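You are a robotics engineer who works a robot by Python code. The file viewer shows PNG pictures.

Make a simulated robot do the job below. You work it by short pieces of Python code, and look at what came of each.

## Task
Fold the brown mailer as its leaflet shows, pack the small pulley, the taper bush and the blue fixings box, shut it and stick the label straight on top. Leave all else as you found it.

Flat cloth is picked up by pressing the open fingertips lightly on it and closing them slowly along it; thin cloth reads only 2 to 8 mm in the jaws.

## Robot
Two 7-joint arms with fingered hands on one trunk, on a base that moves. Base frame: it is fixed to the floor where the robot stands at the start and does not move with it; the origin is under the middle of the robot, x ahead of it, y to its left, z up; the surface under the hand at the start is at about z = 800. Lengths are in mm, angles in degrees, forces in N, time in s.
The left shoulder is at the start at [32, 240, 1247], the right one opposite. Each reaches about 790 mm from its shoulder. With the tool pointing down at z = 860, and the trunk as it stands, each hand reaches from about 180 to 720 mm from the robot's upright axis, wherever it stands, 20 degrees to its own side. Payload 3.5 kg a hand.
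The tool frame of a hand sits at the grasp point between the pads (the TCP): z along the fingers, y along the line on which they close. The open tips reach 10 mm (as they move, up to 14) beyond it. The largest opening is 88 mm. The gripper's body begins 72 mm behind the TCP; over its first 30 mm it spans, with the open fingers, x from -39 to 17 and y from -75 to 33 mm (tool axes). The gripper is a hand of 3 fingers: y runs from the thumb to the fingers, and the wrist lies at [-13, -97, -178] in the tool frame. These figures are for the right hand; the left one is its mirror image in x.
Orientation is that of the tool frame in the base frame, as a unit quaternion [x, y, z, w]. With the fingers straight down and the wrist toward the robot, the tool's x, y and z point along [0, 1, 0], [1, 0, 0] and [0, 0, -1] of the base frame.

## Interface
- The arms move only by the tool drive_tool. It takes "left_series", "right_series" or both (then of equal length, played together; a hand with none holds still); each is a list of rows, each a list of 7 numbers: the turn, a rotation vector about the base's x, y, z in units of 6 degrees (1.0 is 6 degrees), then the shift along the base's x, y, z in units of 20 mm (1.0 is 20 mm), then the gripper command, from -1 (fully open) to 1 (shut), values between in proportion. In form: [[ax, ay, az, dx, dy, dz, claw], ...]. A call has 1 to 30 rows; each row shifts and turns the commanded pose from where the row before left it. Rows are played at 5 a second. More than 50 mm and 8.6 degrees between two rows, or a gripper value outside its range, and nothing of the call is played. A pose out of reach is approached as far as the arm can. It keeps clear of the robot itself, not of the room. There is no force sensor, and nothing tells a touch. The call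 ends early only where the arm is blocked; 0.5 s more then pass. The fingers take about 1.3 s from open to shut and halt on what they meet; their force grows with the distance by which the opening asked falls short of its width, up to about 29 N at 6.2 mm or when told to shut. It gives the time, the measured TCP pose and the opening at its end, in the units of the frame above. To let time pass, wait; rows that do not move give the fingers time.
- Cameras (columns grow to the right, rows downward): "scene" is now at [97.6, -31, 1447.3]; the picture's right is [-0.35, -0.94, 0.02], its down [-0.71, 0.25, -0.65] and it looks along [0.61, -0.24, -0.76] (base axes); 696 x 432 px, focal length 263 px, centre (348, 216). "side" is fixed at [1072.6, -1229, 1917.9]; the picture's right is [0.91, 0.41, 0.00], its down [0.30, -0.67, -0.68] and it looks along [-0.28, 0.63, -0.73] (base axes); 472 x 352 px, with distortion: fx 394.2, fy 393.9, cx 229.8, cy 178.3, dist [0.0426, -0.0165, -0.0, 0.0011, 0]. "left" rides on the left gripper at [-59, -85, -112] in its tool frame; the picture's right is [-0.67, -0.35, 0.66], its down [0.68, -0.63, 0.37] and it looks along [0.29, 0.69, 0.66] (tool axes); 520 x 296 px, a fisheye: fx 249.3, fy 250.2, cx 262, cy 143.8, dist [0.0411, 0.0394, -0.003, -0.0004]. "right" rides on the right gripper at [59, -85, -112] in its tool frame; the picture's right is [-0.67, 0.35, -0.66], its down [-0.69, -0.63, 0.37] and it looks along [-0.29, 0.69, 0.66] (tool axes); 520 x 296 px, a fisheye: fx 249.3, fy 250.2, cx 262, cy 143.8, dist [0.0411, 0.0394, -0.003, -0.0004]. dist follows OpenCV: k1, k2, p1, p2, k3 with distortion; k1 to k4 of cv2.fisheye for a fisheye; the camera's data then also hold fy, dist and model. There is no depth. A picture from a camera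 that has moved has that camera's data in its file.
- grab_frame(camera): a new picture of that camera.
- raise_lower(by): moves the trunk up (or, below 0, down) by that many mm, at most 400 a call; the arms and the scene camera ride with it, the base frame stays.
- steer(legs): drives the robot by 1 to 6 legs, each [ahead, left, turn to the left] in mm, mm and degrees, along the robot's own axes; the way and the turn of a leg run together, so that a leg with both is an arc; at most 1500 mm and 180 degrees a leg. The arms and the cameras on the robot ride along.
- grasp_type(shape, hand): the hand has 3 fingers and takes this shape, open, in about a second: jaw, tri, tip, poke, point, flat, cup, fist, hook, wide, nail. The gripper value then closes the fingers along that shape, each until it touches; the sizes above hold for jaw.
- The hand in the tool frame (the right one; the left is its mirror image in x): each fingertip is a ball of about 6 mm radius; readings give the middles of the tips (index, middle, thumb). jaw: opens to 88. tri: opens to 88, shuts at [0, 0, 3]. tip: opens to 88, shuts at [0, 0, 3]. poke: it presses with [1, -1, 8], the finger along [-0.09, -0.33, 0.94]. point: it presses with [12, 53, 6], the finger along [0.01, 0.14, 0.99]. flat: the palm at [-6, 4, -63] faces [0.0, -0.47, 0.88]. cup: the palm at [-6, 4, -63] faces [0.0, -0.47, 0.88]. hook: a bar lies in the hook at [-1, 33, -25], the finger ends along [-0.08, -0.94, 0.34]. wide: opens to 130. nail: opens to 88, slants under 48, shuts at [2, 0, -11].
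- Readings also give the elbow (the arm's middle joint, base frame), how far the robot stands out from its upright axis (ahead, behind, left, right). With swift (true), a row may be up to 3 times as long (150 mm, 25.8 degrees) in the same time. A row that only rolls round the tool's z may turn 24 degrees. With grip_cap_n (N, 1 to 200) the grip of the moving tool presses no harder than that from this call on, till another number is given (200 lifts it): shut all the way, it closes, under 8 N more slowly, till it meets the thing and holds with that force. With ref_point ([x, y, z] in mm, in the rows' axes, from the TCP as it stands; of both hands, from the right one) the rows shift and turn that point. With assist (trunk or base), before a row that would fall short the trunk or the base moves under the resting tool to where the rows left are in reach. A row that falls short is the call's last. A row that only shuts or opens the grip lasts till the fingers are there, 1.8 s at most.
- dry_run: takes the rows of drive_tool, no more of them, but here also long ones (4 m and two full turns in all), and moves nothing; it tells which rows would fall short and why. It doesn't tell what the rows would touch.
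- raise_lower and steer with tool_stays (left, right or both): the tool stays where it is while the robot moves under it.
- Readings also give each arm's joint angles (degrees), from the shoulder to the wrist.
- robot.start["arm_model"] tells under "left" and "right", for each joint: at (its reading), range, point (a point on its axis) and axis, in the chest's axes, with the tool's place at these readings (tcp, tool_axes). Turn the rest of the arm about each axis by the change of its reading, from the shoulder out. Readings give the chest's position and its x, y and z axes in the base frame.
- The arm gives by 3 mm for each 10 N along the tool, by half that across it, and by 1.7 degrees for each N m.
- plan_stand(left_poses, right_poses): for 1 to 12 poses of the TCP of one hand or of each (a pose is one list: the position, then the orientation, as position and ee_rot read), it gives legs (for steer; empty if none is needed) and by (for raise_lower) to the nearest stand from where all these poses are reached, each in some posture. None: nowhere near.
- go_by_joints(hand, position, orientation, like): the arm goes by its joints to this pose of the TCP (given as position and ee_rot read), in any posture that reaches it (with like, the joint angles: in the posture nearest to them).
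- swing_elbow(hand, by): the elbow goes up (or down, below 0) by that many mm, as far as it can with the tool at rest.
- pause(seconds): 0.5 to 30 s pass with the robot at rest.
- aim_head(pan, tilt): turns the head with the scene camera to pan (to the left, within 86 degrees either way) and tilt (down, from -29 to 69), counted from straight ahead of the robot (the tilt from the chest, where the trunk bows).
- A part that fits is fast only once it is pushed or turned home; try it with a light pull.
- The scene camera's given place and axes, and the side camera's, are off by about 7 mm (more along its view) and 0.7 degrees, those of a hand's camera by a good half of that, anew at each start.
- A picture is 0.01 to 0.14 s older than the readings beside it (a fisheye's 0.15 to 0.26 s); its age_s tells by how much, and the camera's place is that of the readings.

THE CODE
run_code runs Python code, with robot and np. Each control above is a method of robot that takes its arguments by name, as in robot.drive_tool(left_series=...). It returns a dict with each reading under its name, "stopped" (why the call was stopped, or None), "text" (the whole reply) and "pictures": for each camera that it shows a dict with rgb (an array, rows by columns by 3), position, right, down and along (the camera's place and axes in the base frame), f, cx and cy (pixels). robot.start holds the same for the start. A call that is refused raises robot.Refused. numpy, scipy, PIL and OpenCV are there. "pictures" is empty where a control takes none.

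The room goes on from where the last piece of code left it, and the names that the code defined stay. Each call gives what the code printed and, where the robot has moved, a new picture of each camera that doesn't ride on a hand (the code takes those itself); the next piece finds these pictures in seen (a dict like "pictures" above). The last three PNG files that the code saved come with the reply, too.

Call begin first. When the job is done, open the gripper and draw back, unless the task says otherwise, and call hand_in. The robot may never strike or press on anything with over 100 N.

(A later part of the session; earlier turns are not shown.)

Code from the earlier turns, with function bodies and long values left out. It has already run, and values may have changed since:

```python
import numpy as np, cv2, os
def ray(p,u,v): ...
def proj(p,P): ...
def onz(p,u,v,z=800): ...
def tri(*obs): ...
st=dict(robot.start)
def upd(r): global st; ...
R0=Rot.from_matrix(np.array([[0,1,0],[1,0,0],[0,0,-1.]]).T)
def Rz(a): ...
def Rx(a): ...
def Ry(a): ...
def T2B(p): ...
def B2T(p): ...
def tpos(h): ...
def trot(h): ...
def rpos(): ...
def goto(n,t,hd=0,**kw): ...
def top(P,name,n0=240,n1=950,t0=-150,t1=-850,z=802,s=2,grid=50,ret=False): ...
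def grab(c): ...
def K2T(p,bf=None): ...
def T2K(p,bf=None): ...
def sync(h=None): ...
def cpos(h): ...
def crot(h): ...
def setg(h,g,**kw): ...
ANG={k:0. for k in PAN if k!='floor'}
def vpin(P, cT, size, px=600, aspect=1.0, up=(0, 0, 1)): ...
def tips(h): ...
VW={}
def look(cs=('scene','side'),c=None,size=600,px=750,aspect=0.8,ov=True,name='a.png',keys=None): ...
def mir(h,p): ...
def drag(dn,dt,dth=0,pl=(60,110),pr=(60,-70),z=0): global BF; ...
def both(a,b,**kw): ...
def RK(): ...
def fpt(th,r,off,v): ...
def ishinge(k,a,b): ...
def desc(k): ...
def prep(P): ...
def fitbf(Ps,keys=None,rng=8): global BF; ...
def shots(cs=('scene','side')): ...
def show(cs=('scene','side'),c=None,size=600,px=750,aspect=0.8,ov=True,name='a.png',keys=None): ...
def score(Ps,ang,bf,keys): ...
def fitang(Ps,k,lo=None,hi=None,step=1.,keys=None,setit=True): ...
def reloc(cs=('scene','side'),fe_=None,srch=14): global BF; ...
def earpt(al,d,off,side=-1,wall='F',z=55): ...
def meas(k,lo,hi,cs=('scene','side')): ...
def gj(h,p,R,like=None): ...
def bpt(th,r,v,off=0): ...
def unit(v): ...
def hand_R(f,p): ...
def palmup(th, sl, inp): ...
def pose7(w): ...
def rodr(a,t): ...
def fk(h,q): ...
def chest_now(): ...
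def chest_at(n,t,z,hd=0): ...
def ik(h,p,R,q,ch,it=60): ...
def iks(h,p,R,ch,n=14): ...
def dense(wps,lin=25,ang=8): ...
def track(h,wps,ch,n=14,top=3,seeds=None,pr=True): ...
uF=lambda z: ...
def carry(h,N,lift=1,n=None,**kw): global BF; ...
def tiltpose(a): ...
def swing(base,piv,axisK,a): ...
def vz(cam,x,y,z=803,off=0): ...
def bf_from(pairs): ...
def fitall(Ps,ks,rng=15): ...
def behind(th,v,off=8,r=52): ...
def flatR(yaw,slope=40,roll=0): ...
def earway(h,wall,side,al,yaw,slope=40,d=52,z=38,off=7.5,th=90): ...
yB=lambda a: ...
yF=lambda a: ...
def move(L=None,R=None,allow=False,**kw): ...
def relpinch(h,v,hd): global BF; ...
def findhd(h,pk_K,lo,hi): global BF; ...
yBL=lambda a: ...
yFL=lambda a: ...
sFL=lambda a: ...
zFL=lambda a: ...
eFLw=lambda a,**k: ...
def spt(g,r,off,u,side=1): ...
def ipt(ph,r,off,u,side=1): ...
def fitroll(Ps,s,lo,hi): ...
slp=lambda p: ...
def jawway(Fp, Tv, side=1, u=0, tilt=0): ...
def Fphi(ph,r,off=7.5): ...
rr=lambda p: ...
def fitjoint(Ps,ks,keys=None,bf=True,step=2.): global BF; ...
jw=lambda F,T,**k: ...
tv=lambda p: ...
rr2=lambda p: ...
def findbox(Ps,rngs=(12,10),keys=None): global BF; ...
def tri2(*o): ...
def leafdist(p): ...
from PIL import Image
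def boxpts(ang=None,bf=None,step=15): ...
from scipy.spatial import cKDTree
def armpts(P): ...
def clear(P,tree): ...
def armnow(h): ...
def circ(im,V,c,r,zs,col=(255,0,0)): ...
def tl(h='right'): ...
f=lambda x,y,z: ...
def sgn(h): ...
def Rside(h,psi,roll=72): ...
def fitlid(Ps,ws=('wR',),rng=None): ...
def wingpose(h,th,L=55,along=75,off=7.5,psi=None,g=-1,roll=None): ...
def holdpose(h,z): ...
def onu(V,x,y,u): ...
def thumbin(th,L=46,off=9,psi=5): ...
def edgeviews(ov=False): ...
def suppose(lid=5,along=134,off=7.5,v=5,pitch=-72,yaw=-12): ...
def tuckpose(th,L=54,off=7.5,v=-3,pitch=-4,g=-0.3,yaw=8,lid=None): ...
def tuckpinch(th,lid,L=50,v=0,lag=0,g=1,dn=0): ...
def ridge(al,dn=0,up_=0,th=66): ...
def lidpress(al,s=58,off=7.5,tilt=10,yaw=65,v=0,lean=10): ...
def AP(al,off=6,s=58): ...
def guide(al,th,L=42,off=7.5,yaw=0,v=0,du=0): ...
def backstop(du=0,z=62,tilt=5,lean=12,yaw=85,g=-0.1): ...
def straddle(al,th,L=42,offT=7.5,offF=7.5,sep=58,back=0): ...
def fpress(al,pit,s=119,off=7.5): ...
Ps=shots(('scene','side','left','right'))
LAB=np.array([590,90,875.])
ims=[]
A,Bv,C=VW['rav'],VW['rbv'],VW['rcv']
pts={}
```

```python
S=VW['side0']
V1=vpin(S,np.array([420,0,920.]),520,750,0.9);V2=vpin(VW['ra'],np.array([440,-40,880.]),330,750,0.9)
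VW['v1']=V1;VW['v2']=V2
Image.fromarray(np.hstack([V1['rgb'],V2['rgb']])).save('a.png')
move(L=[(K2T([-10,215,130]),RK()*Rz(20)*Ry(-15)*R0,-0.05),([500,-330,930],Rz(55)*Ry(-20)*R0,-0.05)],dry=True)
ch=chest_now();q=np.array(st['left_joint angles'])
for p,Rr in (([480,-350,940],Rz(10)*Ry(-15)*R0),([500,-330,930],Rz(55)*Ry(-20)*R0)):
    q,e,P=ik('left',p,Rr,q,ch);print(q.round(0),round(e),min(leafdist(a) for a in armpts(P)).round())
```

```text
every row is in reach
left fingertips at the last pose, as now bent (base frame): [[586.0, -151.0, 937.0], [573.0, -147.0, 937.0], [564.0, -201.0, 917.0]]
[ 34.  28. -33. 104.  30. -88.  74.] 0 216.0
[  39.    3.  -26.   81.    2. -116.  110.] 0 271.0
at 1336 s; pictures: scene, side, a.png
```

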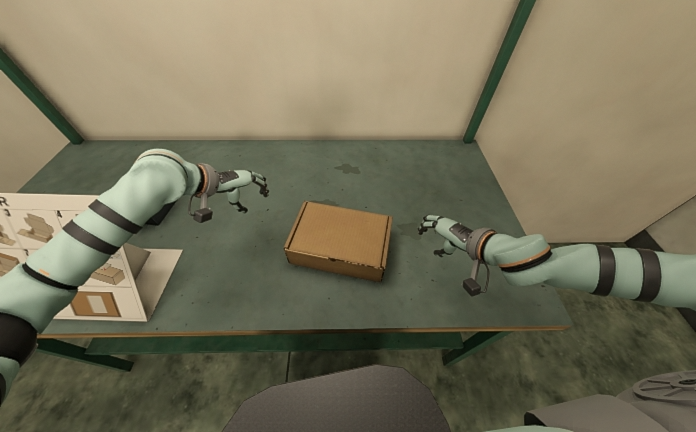

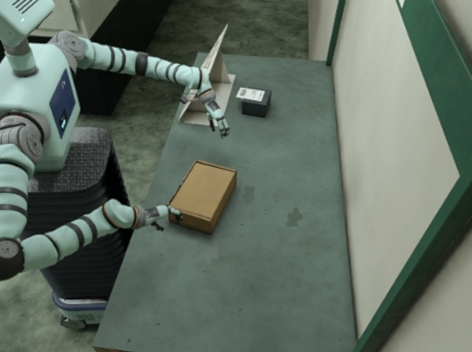

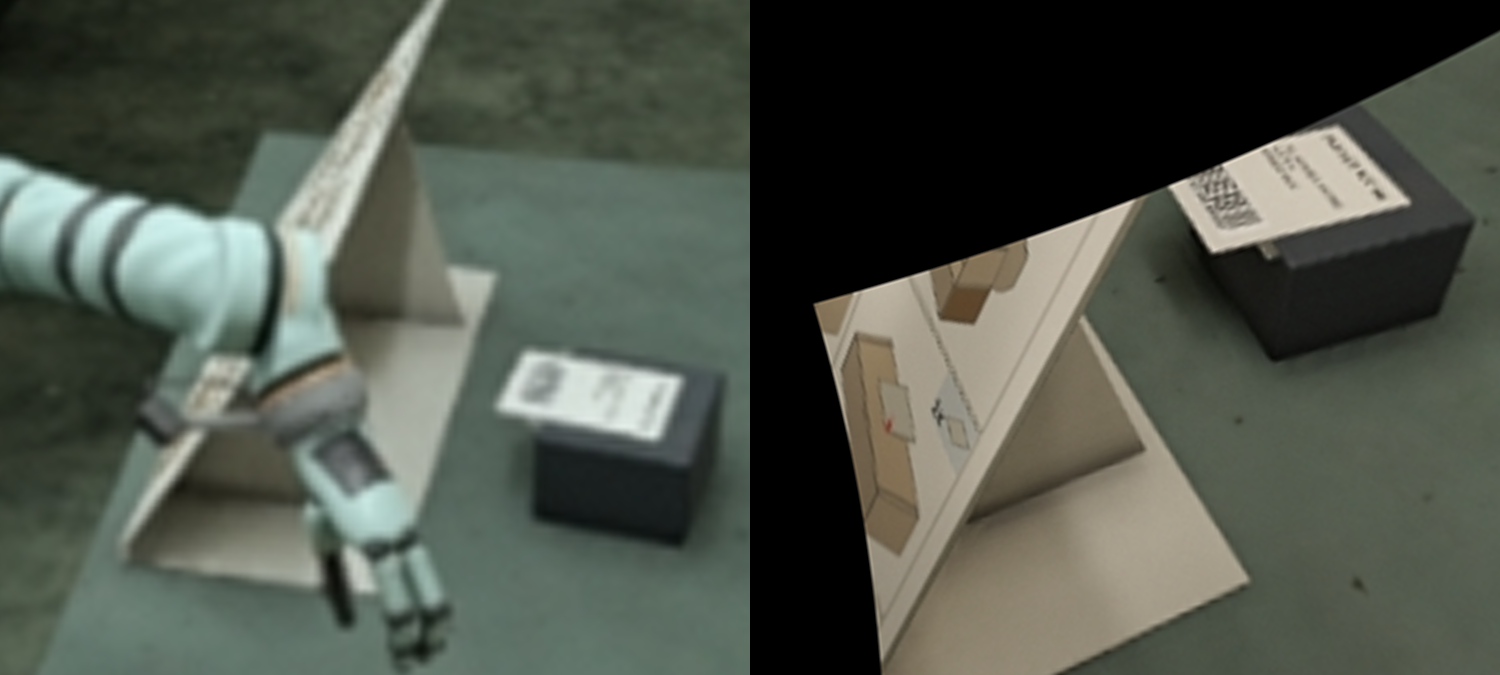

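```python
print('rib1',B2T(onz(V2,394,449,803)).round(0),B2T(onz(V2,218,524,803)).round(0),'plate',B2T(onz(V2,499,581,803)).round(0))
print('rib2',B2T(onz(V1,463,324,803)).round(0),'plate',B2T(onz(V1,496,275,803)).round(0))
def ont(V,x,y,t):
    o,d=ray(V,x,y);o=B2T(o);d=B2T(d);return (o+d*(t-o[1])/d[1]).round(0)
t2=B2T(onz(V1,463,324,803))[1];print('apex2',ont(V1,400,125,t2))
move(L=[([480,-350,940],Rz(10)*Ry(-15)*R0,-0.05),([545,-270,905],Rz(55)*Ry(-25)*R0,-0.05)],free=True)
print(st['left_joint angles'],min(leafdist(a) for a in armpts(armnow('left'))).round())
VW['la']=grab('left');LAB=np.array([569,25,874.])
V=vpin(VW['la'],np.array([540,10,875.]),300,1200,0.7);VW['lav']=V
Image.fromarray(V['rgb']).save('a.png')
```

```text
rib1 [446. -49. 803.] [352. -48. 803.] plate [ 453. -134.  803.]
rib2 [453. 205. 803.] plate [469. 281. 803.]
apex2 [403. 205. 975.]
left at [ 545.4 -267.2  904.4] err [ 0.4  2.8 -0.6] rot 0.3 w 45.6 elb [ 169. -295. 1014.]
[43.1, 9.5, -26.5, 67.7, -3.0, -100.1, 108.3] 228.0
at 1339 s; pictures: scene, side, a.png
```

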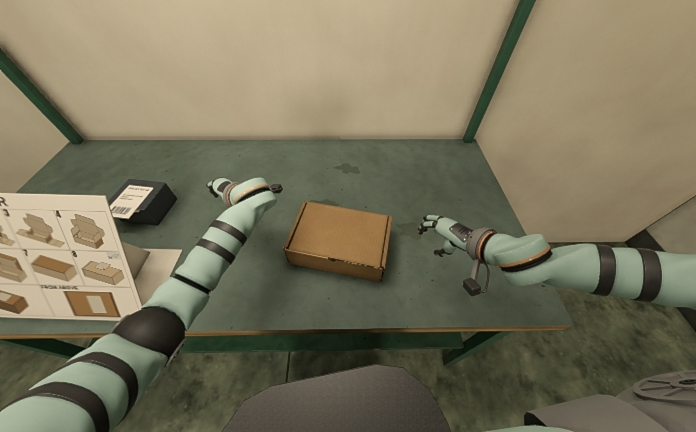

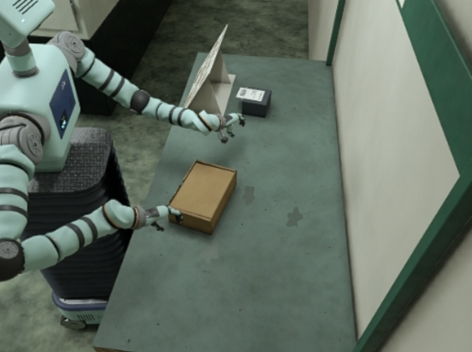

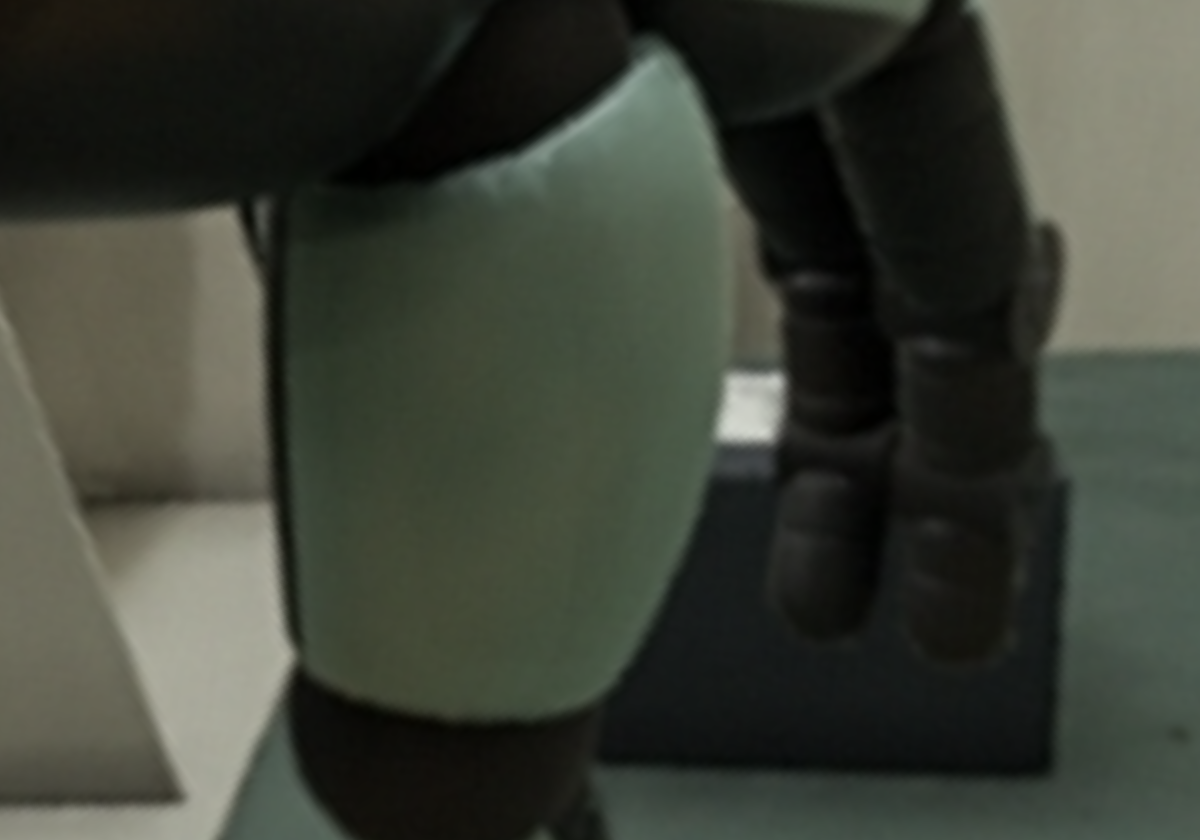

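```python
def gridpts(a,b,c,tri_=False,step=10):
    a,b,c=[np.array(x,float) for x in (a,b,c)];m=int(np.linalg.norm(b-a)/step)+2;k=int(np.linalg.norm(c-a)/step)+2
    return np.array([a+(b-a)*i+(c-a)*j for i in np.linspace(0,1,m) for j in np.linspace(0,1,k) if not tri_ or i+j<=1.001])
OBS=np.vstack([gridpts([268,-134,800],[283,283,800],[407,-136,1074]),gridpts([275,-49,803],[447,-49,803],[384,-49,1020],True),gridpts([285,205,803],[454,205,803],[392,205,1020],True),gridpts([268,-134,803],[283,283,803],[453,-134,803])])
otree=cKDTree(OBS)
HS=[((5,49,2),7),((-9,50,3),7),((0,-50,1),7),((5,52,-25),10),((-9,52,-25),10),((0,40,-55),14),((0,-45,-25),11),((3,-38,-50),16),((-11,5,-85),28),((-11,-45,-90),32),((-13,-62,-125),45),((-13,-97,-178),52),((68,-88,-118),24),((40,-80,-130),20)]
def handclear(h,p,R):
    P=np.array([p+R.apply(mir(h,np.array(o,float))) for o,r in HS]);d=otree.query(P)[0]-np.array([r for o,r in HS]);return d
def allclear(h,p,R,P):
    A=armpts(P);return round(handclear(h,p,R).min()),round((otree.query(A)[0]-48).min())
GP=np.array([521,30,875.])
q_r=np.array([61,25,-62,52,126,-55,-45.]);q_l=np.array([43,9,-26,67,-3,-100,108.])
for h,seed in (('right',q_r),('left',q_l)):
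  for tilt in (0,12):
    Rg=Rz(-6.5)*Ry(tilt)*Rz(90)*R0
    print(h,tilt,handclear(h,GP,Rg).round(0))
    for st_ in ([(-30,t,z,hd) for t in (-250,-100) for z in (1150,1260) for hd in (20,45)] if h=='right' else [(-30,t,z,hd) for t in (-520,-400) for z in (1150,1260) for hd in (0,30)]):
        ch=chest_at(*st_);S=iks(h,GP,Rg,ch,6);o=[]
        for m,q,e,w in S:
            P=ik(h,GP,Rg,q,ch,2)[2];o.append((allclear(h,GP,Rg,P)[1],round(m),q.round(0).astype(int).tolist(),e.round(0).astype(int).tolist()))
        o.sort(key=lambda x:-min(x[0],x[1]*2));print('  ',st_,o[:1])
```

```text
right 0 [ 86.  95.  85. 105. 113. 129.  90.  91. 124.  96.  88.  63.  29.  63.]
   (-30, -250, 1150, 20) [(20, 35, [78, 12, -50, 48, 91, -67, -5], [377, -315, 1060])]
   (-30, -250, 1150, 45) [(55, 55, [53, 49, -38, 89, 84, -71, 19], [463, -348, 1027])]
   (-30, -250, 1260, 20) []
   (-30, -250, 1260, 45) [(51, 24, [84, 41, -123, 65, -28, 11, 133], [441, -262, 1249])]
   (-30, -100, 1150, 20) [(40, 28, [103, 45, -115, 85, -55, 23, 144], [421, -285, 1211])]
   (-30, -100, 1150, 45) [(46, 34, [23, 58, -10, 110, 91, -81, 13], [421, -330, 993])]
   (-30, -100, 1260, 20) [(-5, 46, [52, 23, -45, 58, 89, -63, -21], [337, -283, 1097])]
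   (-30, -100, 1260, 45) [(30, 25, [24, 55, -32, 91, -126, 56, 147], [404, -325, 1100])]
right 12 [ 86.  93.  85. 108. 114. 133.  95. 100. 136. 112. 111. 101.  56.  89.]
   (-30, -250, 1150, 20) [(16, 24, [82, 3, -31, 26, 94, -77, -16], [358, -276, 1074])]
   (-30, -250, 1150, 45) [(81, 62, [57, 52, -44, 81, 102, -66, 12], [471, -345, 1047])]
   (-30, -250, 1260, 20) []
   (-30, -250, 1260, 45) [(65, 43, [74, 41, -104, 53, -36, 32, 124], [442, -280, 1206])]
   (-30, -100, 1150, 20) [(53, 34, [83, 45, -82, 74, -77, 52, 138], [421, -313, 1122])]
   (-30, -100, 1150, 45) [(58, 43, [25, 39, 7, 101, 101, -107, 15], [391, -275, 932])]
   (-30, -100, 1260, 20) [(21, 39, [69, 25, -83, 41, -66, 54, 112], [367, -251, 1164])]
   (-30, -100, 1260, 45) [(61, 50, [38, 63, -55, 81, 114, -45, -17], [438, -309, 1155])]
left 0 [ 93.  82.  85. 110. 103. 129.  90.  96. 109.  77.  64.  38. 157. 137.]
   (-30, -520, 1150, 0) [(-13, 29, [70, 6, 77, 71, -48, -81, 54], [313, -282, 1015])]
   (-30, -520, 1150, 30) []
   (-30, -520, 1260, 0) [(-25, 27, [63, 50, -88, 37, -137, 72, -100], [245, -111, 1183])]
   (-30, -520, 1260, 30) []
   (-30, -400, 1150, 0) [(-37, 18, [58, -5, 51, 84, -29, -105, 75], [269, -212, 958])]
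   (-30, -400, 1150, 30) []
   (-30, -400, 1260, 0) [(-18, 20, [69, 49, -95, 58, -144, 86, -84], [261, -4, 1204])]
   (-30, -400, 1260, 30) []
left 12 [ 92.  84.  85. 112. 107. 133.  95. 105. 121.  93.  88.  75. 176. 160.]
   (-30, -520, 1150, 0) [(-16, 38, [64, 15, 57, 56, -34, -101, 70], [303, -234, 1006])]
   (-30, -520, 1150, 30) []
   (-30, -520, 1260, 0) []
   (-30, -520, 1260, 30) []
   (-30, -400, 1150, 0) [(16, 5, [109, 50, -142, 71, -101, 80, -89], [314, -43, 1234])]
   (-30, -400, 1150, 30) []
   (-30, -400, 1260, 0) [(-20, 4, [63, 38, -75, 38, -160, 101, -111], [271, -48, 1163])]
   (-30, -400, 1260, 30) []
at 1339 s; pictures: none, as the robot has not moved
```

```python
move(L=[([500,-330,990],Rz(10)*Ry(-10)*R0,0)],R=[([400,-780,1040],Rz(45)*Ry(-10)*R0,0)],free=True)
goto(-430,-581,10);sync()
c=rpos()
def rel(p,c=None):
    c=rpos() if c is None else c
    return np.array([c[0],c[1],0])+Rz(c[2]).apply(p)
move(L=[(rel([400,340,1050]),Rz(c[2]+5)*Ry(-5)*R0,0)],free=True)
upd(robot.raise_lower(by=-80));sync()
goto(-430,-430,45);sync()
c=rpos();D=np.array([c[0]+30,c[1]+250,0])
RG=Rz(-6.5)*Ry(12)*Rz(90)*R0
ch=chest_now();q,e,P=ik('right',np.array([521,-110,960])+D,RG,[57,52,-44,81,102,-66,12],ch);print(q.round(0),e,tpos('right'),st['right_joint angles'],np.array([521,-110,960])+D)
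track('right',[(tpos('right'),trot('right'),0),(np.array([521,-110,960])+D,RG,0)],ch,seeds=[np.array(st['right_joint angles'])]);
```

```text
left at [ 499.8 -329.8  990.9] err [-0.2  0.2  0.9] rot 0.1 w 44.1 elb [ 144. -223. 1020.]
right at [ 399.2 -780.3 1040.7] err [-0.8 -0.3  0.7] rot 0.2 w 44.5 elb [  151. -1085.  1306.]
robot [-414.93 -583.08   10.1 ]
left at [ -80.9 -178.4 1050.1] err [-0.2 -0.2  0.1] rot 0.2 w 44.1 elb [-388. -126. 1022.]
robot [-432.99 -428.92   45.1 ]
[ 43.  80. -32. 104. 120. -67.  10.] 0.17149729016217827 [  37.6 -339.6  960.8] [36.0, 109.2, -43.3, 138.7, 73.2, -25.1, 38.0] [ 118.01 -288.92  960.  ]
True 6 q0 [ 36. 109. -43. 139.  73. -25.  38.] q1 [ 52.  86. -46. 104. 124. -59.   6.] elb [   9. -728. 1155.] [  62. -661. 1235.]
at 1352 s; pictures: scene, side
```

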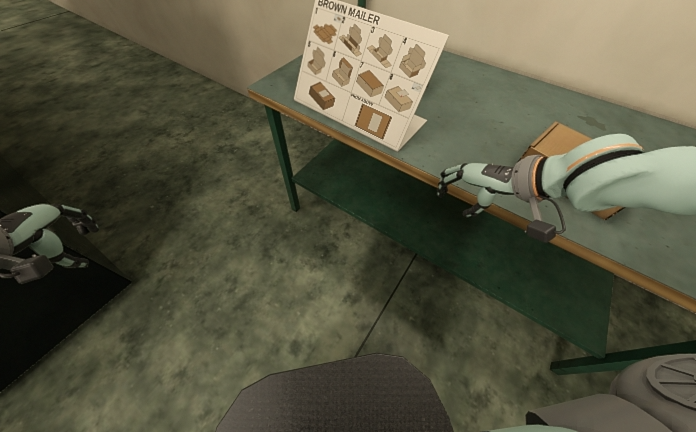

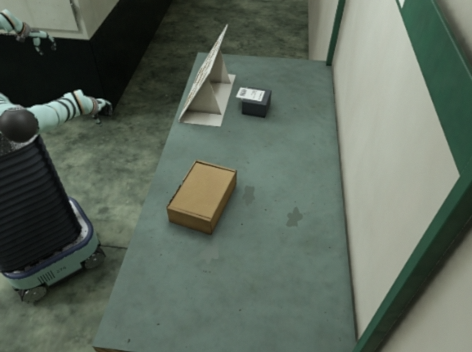

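```python
print('counter',B2T(onz(seen['scene'],130,283,0)).round(0))
move(R=[(np.array([521,-110,960])+D,RG,-1)],free=True)
e=B2T(st['right_elbow']);print(e.round(0),st['right_joint angles'])
if e[2]>1100:
    upd(robot.swing_elbow(hand='right',by=float(1070-e[2])));sync('right')
print((B2T(st['right_elbow'])-D).round(0),st['right_joint angles'])
P=armnow('right');tree=cKDTree(boxpts());c=rpos()
for b in ((-300,-400),(-150,-380),(-30,-360),(-30,-300),(-30,-250)):
    d=np.array([b[0]-c[0],b[1]-c[1],0]);print(b,allclear('right',tpos('right')+d,trot('right'),P+d),round(tree.query(armpts(P+d))[0].min()-48),round(otree.query(tpos('left')+d)[0]))
```

```text
counter [-566.  821.    0.]
right at [ 119.3 -290.7  958.9] err [ 1.3 -1.8 -1.1] rot 0.2 w 80.0 elb [  65. -666. 1152.]
[  65. -666. 1152.] [51.0, 85.8, -44.7, 105.2, 123.1, -58.8, 6.5]
[ 459. -477. 1068.] [34.8, 70.1, -15.5, 104.2, 115.5, -81.3, 17.6]
(-300, -400) (99, 216) 211 559
(-150, -380) (59, 170) 146 419
(-30, -360) (138, 199) 143 313
(-30, -300) (103, 157) 144 315
(-30, -250) (64, 130) 143 317
at 1356 s; pictures: scene, side
```

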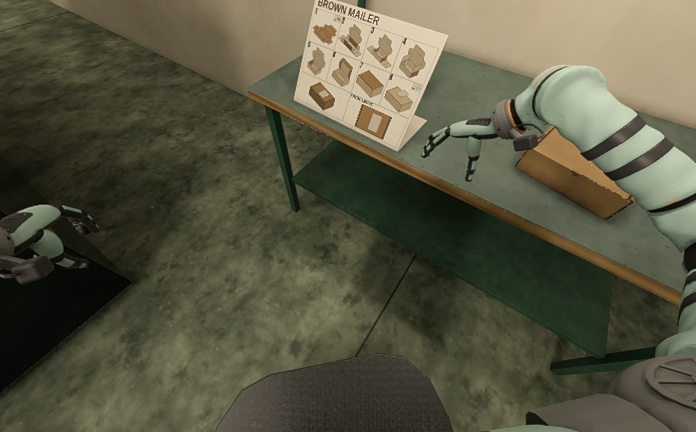

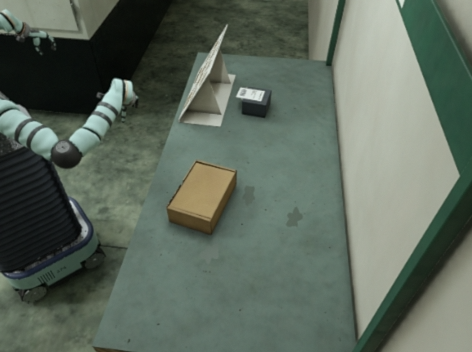

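```python
goto(-65,-410,45);sync()
goto(-65,-255,45);sync()
upd(robot.aim_head(pan=-35,tilt=50))
print(tpos('right'),allclear('right',tpos('right'),trot('right'),armnow('right')),st['stands out'])
VW['lb']=grab('right')
V=vpin(VW['lb'],np.array([555,25,875.]),260,1100,0.75);VW['lbv']=V
Image.fromarray(V['rgb']).save('a.png')
```

```text
robot [ -77.87 -405.23   45.8 ]
robot [ -64.44 -251.73   44.8 ]
[ 484.65 -114.84  957.7 ] (44, 104) [552.0, 251.0, 609.0, 579.0]
at 1366 s; pictures: scene, side, a.png
```

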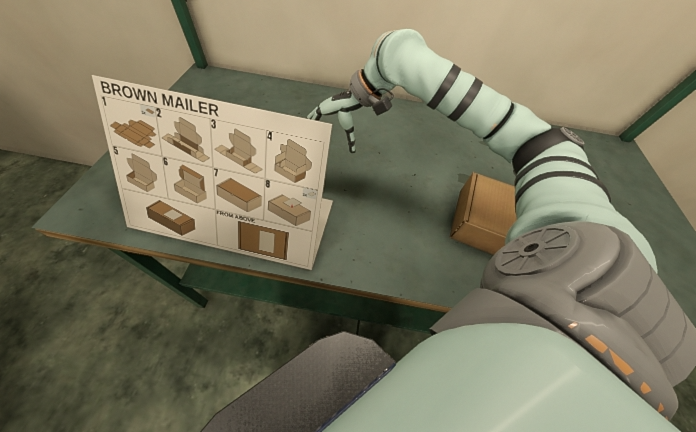

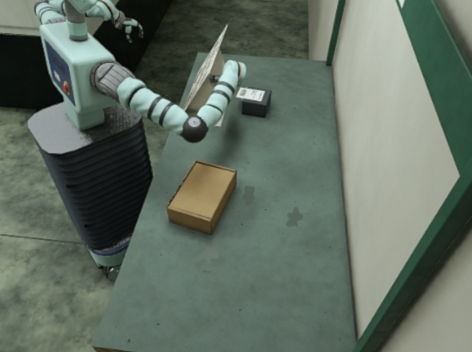

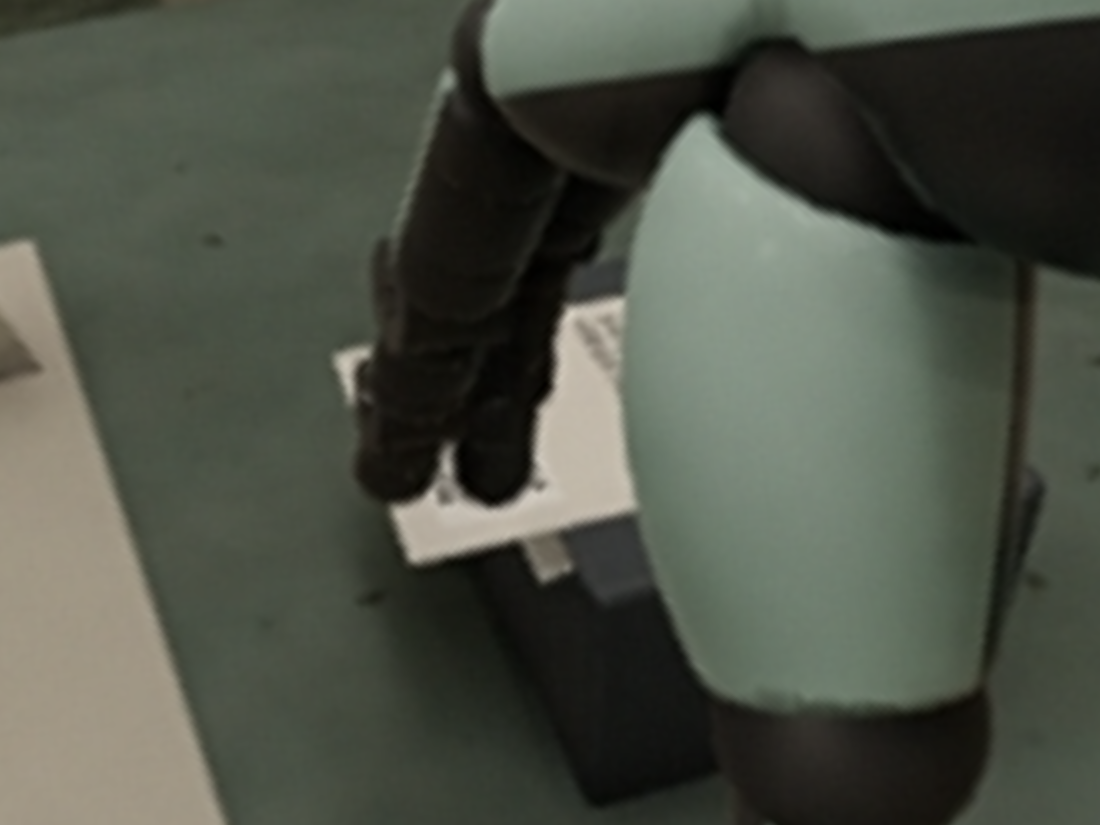

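```python
def chk(): 
    print(tpos('right').round(1),allclear('right',tpos('right'),trot('right'),armnow('right')),st['right_joint angles'])
move(R=[([530,-110,950],RG,-1),([535,-30,935],RG,-1)],free=True,lin=15);chk()
VW['lc']=grab('right')
move(R=[([528,30,915],RG,-1)],free=True,lin=12);chk()
VW['ld']=grab('right')
ims=[]
for k in ('lc','ld'):
    V=vpin(VW[k],np.array([545,28,875.]),190,780,0.95);VW[k+'v']=V;ims.append(V['rgb'])
Image.fromarray(np.hstack(ims)).save('a.png')
print(tl())
```

```text
right at [535.2 -29.1 938.2] err [0.2 0.9 3.2] rot 0.4 w 80.0 elb [ 439. -381. 1051.]
[535.2 -29.1 938.2] (51, 94) [52.3, 55.0, -25.5, 79.9, 109.9, -84.9, 10.9]
right at [530.   30.8 913.3] err [ 2.   0.8 -1.7] rot 0.3 w 80.0 elb [ 431. -320. 1046.]
[530.   30.8 913.3] (52, 61) [58.6, 45.4, -29.3, 68.9, 104.2, -82.5, 8.0]
[[  5.1  50.    2.1]
 [ -9.   50.3   3.8]
 [ -0.5 -49.7   1.1]]
at 1375 s; pictures: scene, side, a.png
```

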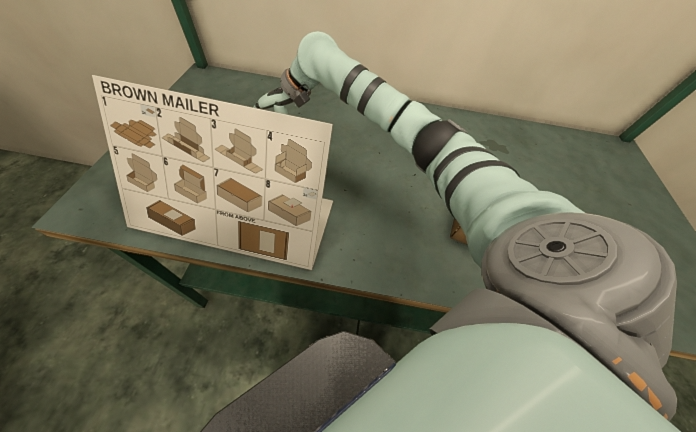

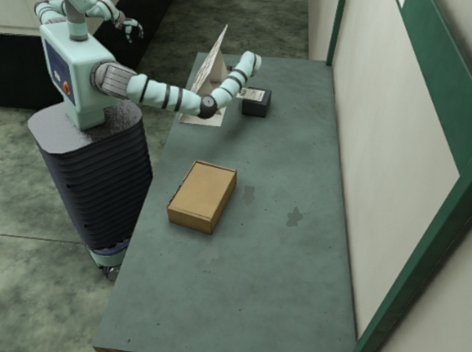

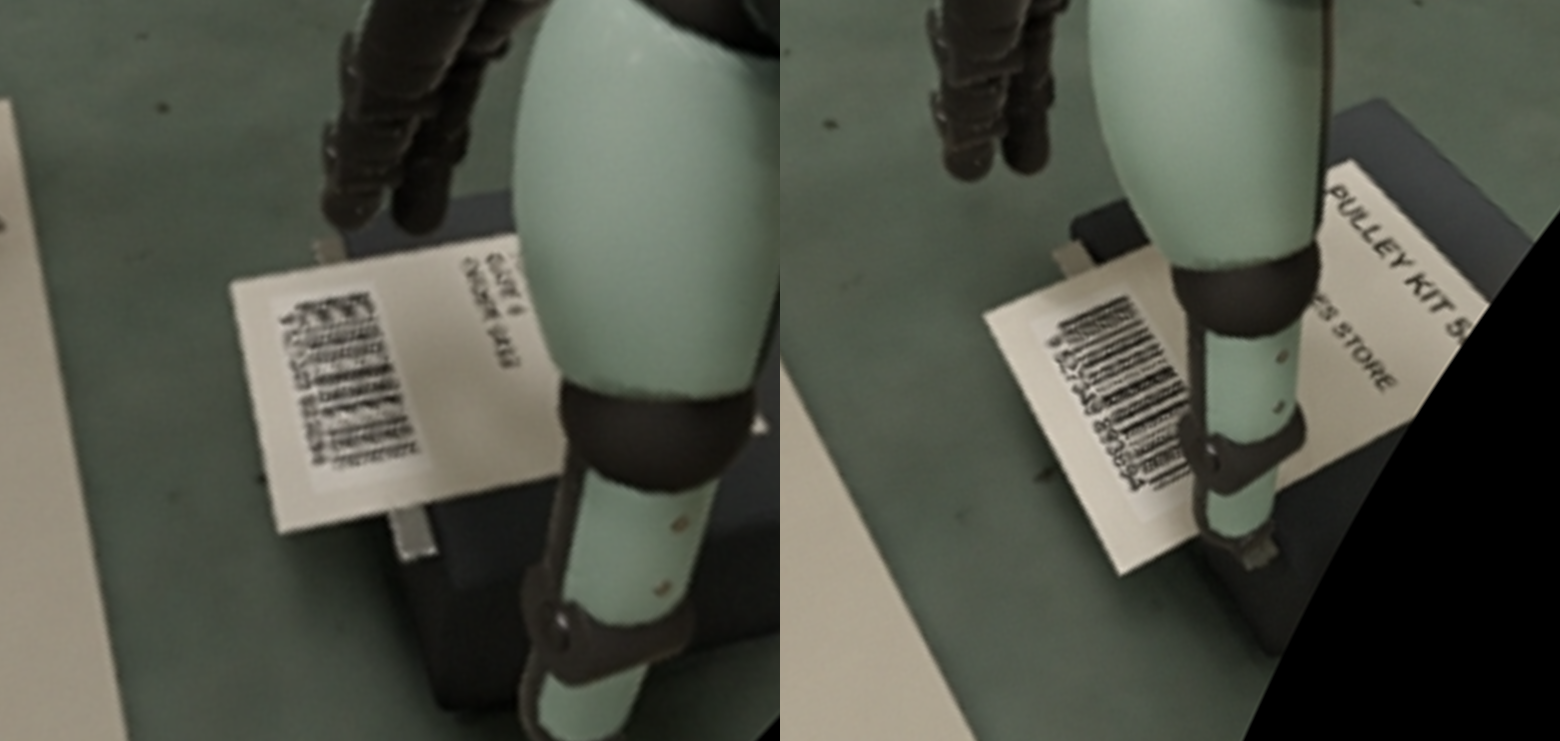

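```python
Vb,Vc,Vd=VW['lbv'],VW['lcv'],VW['ldv']
pts={}
for nm,obs in dict(nearR=[(Vb,412,565),(Vc,280,534),(Vd,1121-780,576),(VW['rav'],342,564),(VW['rbv'],225,559)],nearL=[(Vb,332,354),(Vc,229,283),(Vd,983-780,316)],farL=[(Vd,1352-780,158),(VW['rav'],546,304),(VW['rcv'],543,338)],barR=[(Vb,541,583),(Vc,402,559),(Vd,1248-780,570)],barL=[(Vc,311,243),(Vd,1051-780,251)]).items():
    X,res=tri(*obs);pts[nm]=B2T(X);print(nm,pts[nm].round(1),res)
for z in (872,874,876):
    a,b,c_=B2T(onz(Vd,341,576,z)),B2T(onz(Vd,203,316,z)),B2T(onz(Vd,572,158,z))
    print(z,a.round(1),b.round(1),c_.round(1),np.linalg.norm(a-b).round(1),np.linalg.norm(c_-b).round(1),np.degrees(np.arctan2(*(c_-b)[[1,0]])).round(1),(np.degrees(np.arctan2(*(b-a)[[1,0]]))-90).round(1))
```

```text
nearR [506.4  -6.2 875.6] [0.8, 0.6, 0.3, 0.2, 0.5]
nearL [516.3  68.7 876.5] [0.4, 0.6, 0.2]
farL [632.2  55.1 874.8] [0.3, 0.2, 0.3]
barR [529.3 -20.3 872.3] [0.7, 1.1, 0.5]
barL [541.1  75.9 876.8] [0.3, 0.3]
872 [506.9  -5.5 872. ] [517.3  71.9 872. ] [634.4  56.6 872. ] 78.0 118.1 -7.4 -7.6
874 [506.6  -6.  874. ] [516.9  70.4 874. ] [632.6  55.3 874. ] 77.1 116.7 -7.4 -7.6
876 [506.4  -6.6 876. ] [516.5  68.9 876. ] [630.7  53.9 876. ] 76.1 115.2 -7.4 -7.6
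at 1375 s; pictures: none, as the robot has not moved
```

```python
LH=-7.5;LN=np.array([511.4,31.2,875.7]);la=Rz(LH).apply([1,0,0]);lb=Rz(LH).apply([0,1,0])
RG=Rz(LH)*Ry(5)*Rz(90)*R0
G=LN+9*la
move(R=[(G+[0,0,22],RG,-1)],free=True,lin=8,ang=3);chk()
move(R=[(G+[0,0,12],RG,-1)],free=True,lin=4);chk()
def labc(p): return Rz(LH).inv().apply(np.array(p)-LN).round(1)
print(labc(tips('right')))
VW['le']=grab('right')
V=vpin(VW['le'],G+5*la,150,1000,0.9);VW['lev']=V
im=V['rgb'].copy()
for t in tips('right'):
    for tt,col in ((t,(255,255,0)),(np.r_[t[:2],LN[2]],(0,255,255))):
        u,v=np.ravel(proj(V,T2B(tt)))[:2];d=np.linalg.norm(T2B(tt)-V['position']);cv2.circle(im,(int(u),int(v)),int(6*V['f']/d),col,1)
for s_ in (-1,1):
    for a in range(0,116,4):
        u,v=np.ravel(proj(V,T2B(LN+a*la+s_*38*lb)))[:2];cv2.circle(im,(int(u),int(v)),1,(255,0,0),-1)
Image.fromarray(im).save('a.png')
```

```text
right at [522.4  29.8 897.6] err [ 2.  -0.2 -0.1] rot 0.5 w 80.0 elb [ 424. -332. 1034.]
[522.4  29.8 897.6] (39, 47) [55.7, 46.3, -31.6, 77.1, 93.7, -77.8, 12.0]
right at [521.7  29.7 887.4] err [ 1.4 -0.4 -0.3] rot 0.3 w 80.0 elb [ 423. -333. 1029.]
[521.7  29.7 887.4] (42, 47) [55.0, 45.7, -31.7, 76.5, 92.8, -76.7, 11.5]
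[[  5.2  49.8   9.8]
 [ 19.1  50.1   6.9]
 [ 10.8 -49.9  10.8]]
at 1380 s; pictures: scene, side, a.png
```

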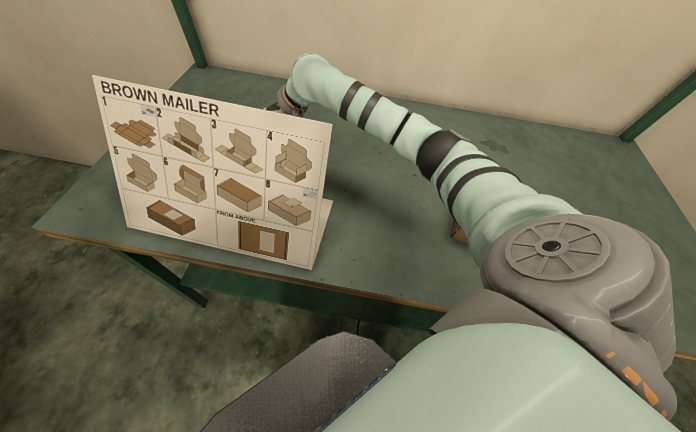

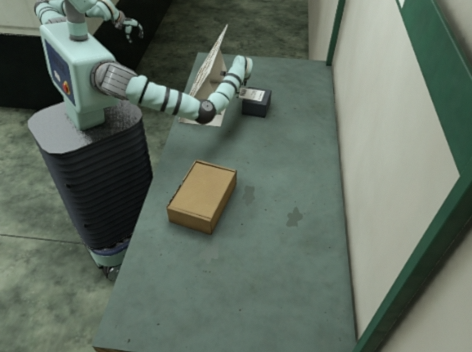

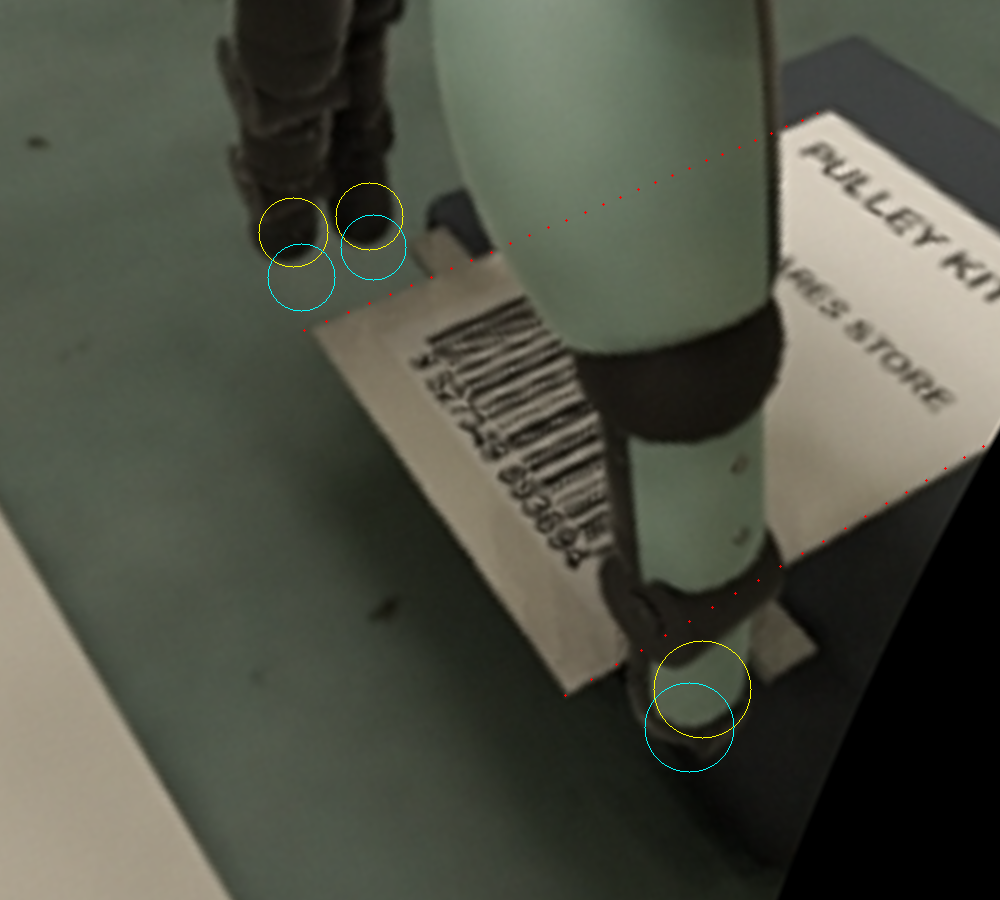

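```python
p=cpos('right')
move(R=[(p+1.0*la+[0,0,-11.8],RG,-1)],lin=3)
print(labc(tips('right')))
setg('right',-0.85,grip_cap_n=2);print(st['right_width'],labc(tips('right')).tolist())
setg('right',-0.55);upd(robot.pause(seconds=0.7));print(st['right_width'],labc(tips('right')).tolist())
def labview(name='a.png',size=170):
    VW['le']=grab('right')
    V=vpin(VW['le'],tpos('right')+25*la,size,1000,0.9);VW['lev']=V
    im=V['rgb'].copy()
    for s_ in (-1,1):
        for a in range(0,116,4):
            u,v=np.ravel(proj(V,T2B(LN+a*la+s_*38*lb)))[:2];cv2.circle(im,(int(u),int(v)),1,(255,0,0),-1)
    Image.fromarray(im).save(name)
labview()
```

```text
right at [521.3  30.1 876. ] err [-0.5  0.3  0.2] rot 0.3 w 80.0 elb [ 420. -336. 1028.]
[[  4.7  50.2  -1.6]
 [ 18.6  50.5  -4.5]
 [ 10.3 -49.5  -0.6]]
79.8 [[4.8, 46.8, -2.4], [18.3, 47.0, -3.1], [9.6, -47.2, -2.0]]
74.8 [[4.6, 42.9, -2.0], [18.9, 43.4, -3.5], [9.7, -42.8, -2.7]]
at 1386 s; pictures: scene, side, a.png
```

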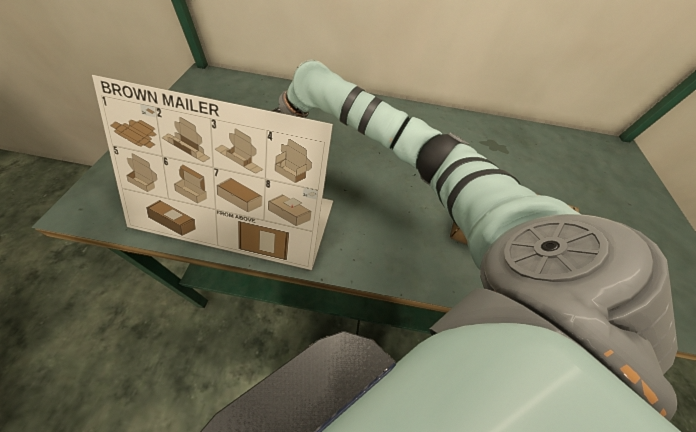

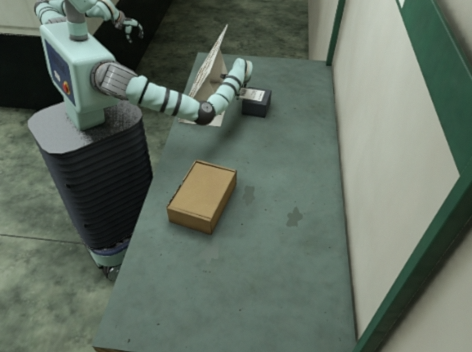

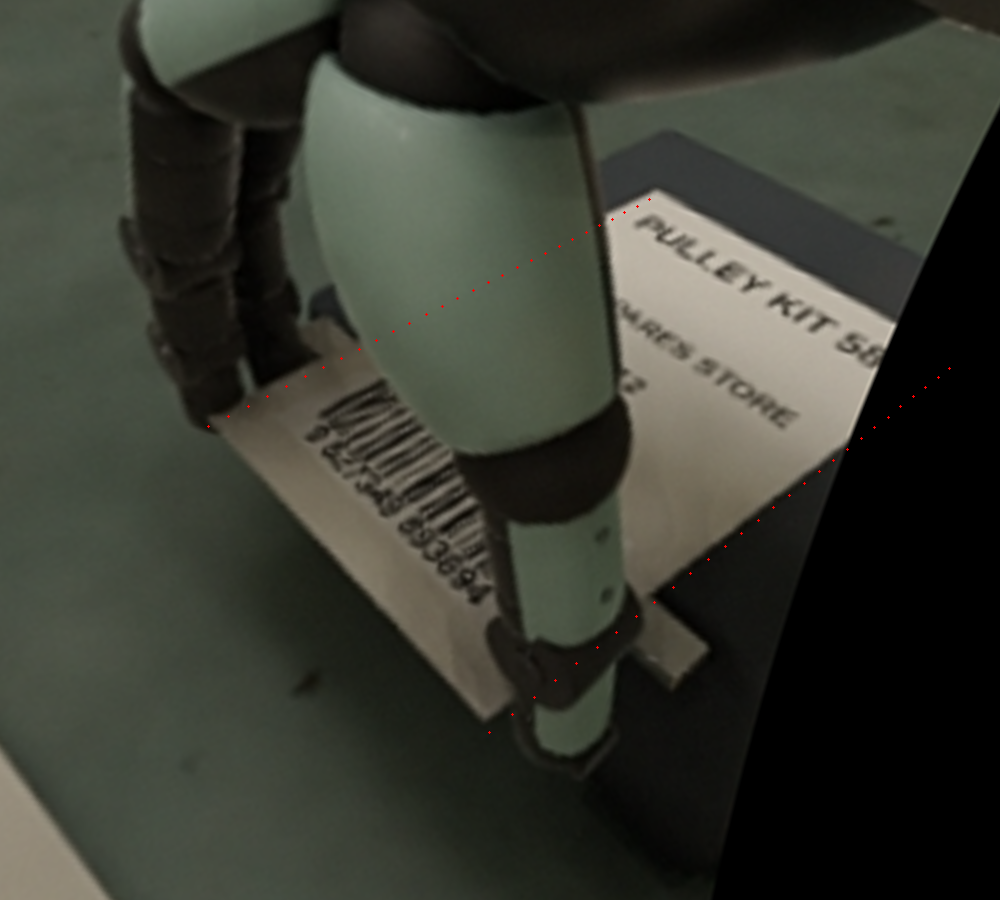

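```python
setg('right',-0.55,grip_cap_n=3.5);print(st['right_width'])
p=cpos('right')
move(R=[(p+[0,0,6],RG,-0.55)],lin=1.5)
print(st['right_width'],labc(tips('right')).tolist())
labview()
```

```text
75.3
right at [521.3  30.3 882.2] err [-0.5  0.5  0.4] rot 0.3 w 73.8 elb [ 420. -332. 1027.]
73.8 [[4.2, 42.8, 2.2], [19.1, 43.5, 2.7], [9.9, -42.7, 3.5]]
at 1387 s; pictures: scene, side, a.png
```

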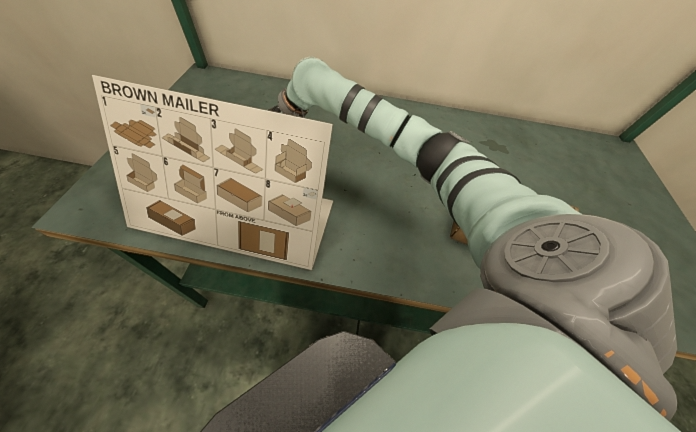

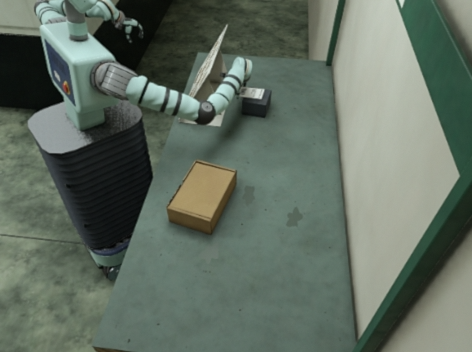

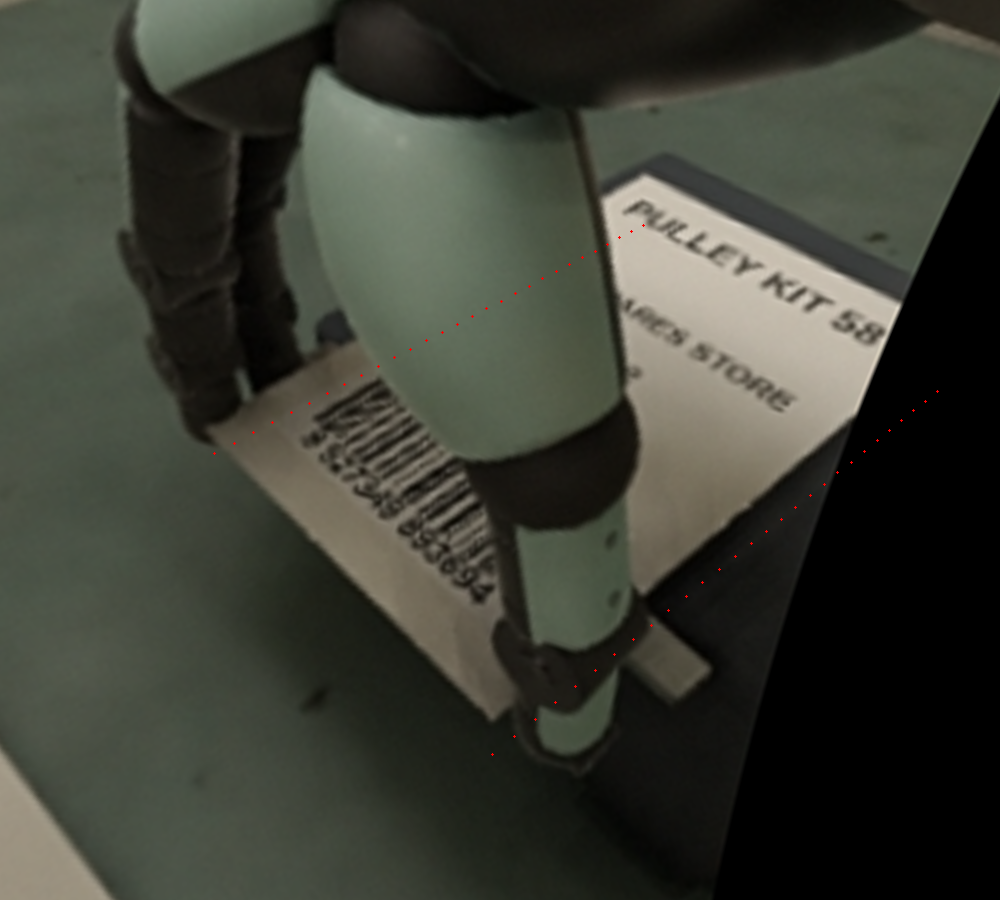

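```python
p=cpos('right')
move(R=[(p+[0,0,15],RG,-0.55),(p+[6,-10,45],RG,-0.55)],lin=5);chk()
upd(robot.pause(seconds=2));print(st['right_width'],tl().tolist())
def handview(name='a.png',size=175):
    VW['le']=grab('right')
    V=vpin(VW['le'],tpos('right')+trot('right').apply([-25,0,0]),size,1000,0.9);VW['lev']=V
    Image.fromarray(V['rgb']).save(name);return V
handview('b.png')
assert st['right_width']>72
c=rpos();goto(c[0],c[1]-250,c[2]);sync();chk()
print(st['right_width'],tl().tolist())
handview();
```

```text
right at [526.5  19.3 926.5] err [-1.3 -0.5 -0.3] rot 0.3 w 72.5 elb [ 432. -346. 1046.]
[526.5  19.3 926.5] (30, 56) [57.0, 49.6, -30.8, 79.4, 97.3, -80.9, 14.6]
72.0 [[5.3, 41.5, 3.6], [-9.6, 42.5, 3.2], [-1.3, -42.8, 2.9]]
Traceback (most recent call last):
  File "code213", line 9, in <module>
    assert st['right_width']>72
           ^^^^^^^^^^^^^^^^^^^^
AssertionError
at 1392 s; pictures: scene, side, b.png
```

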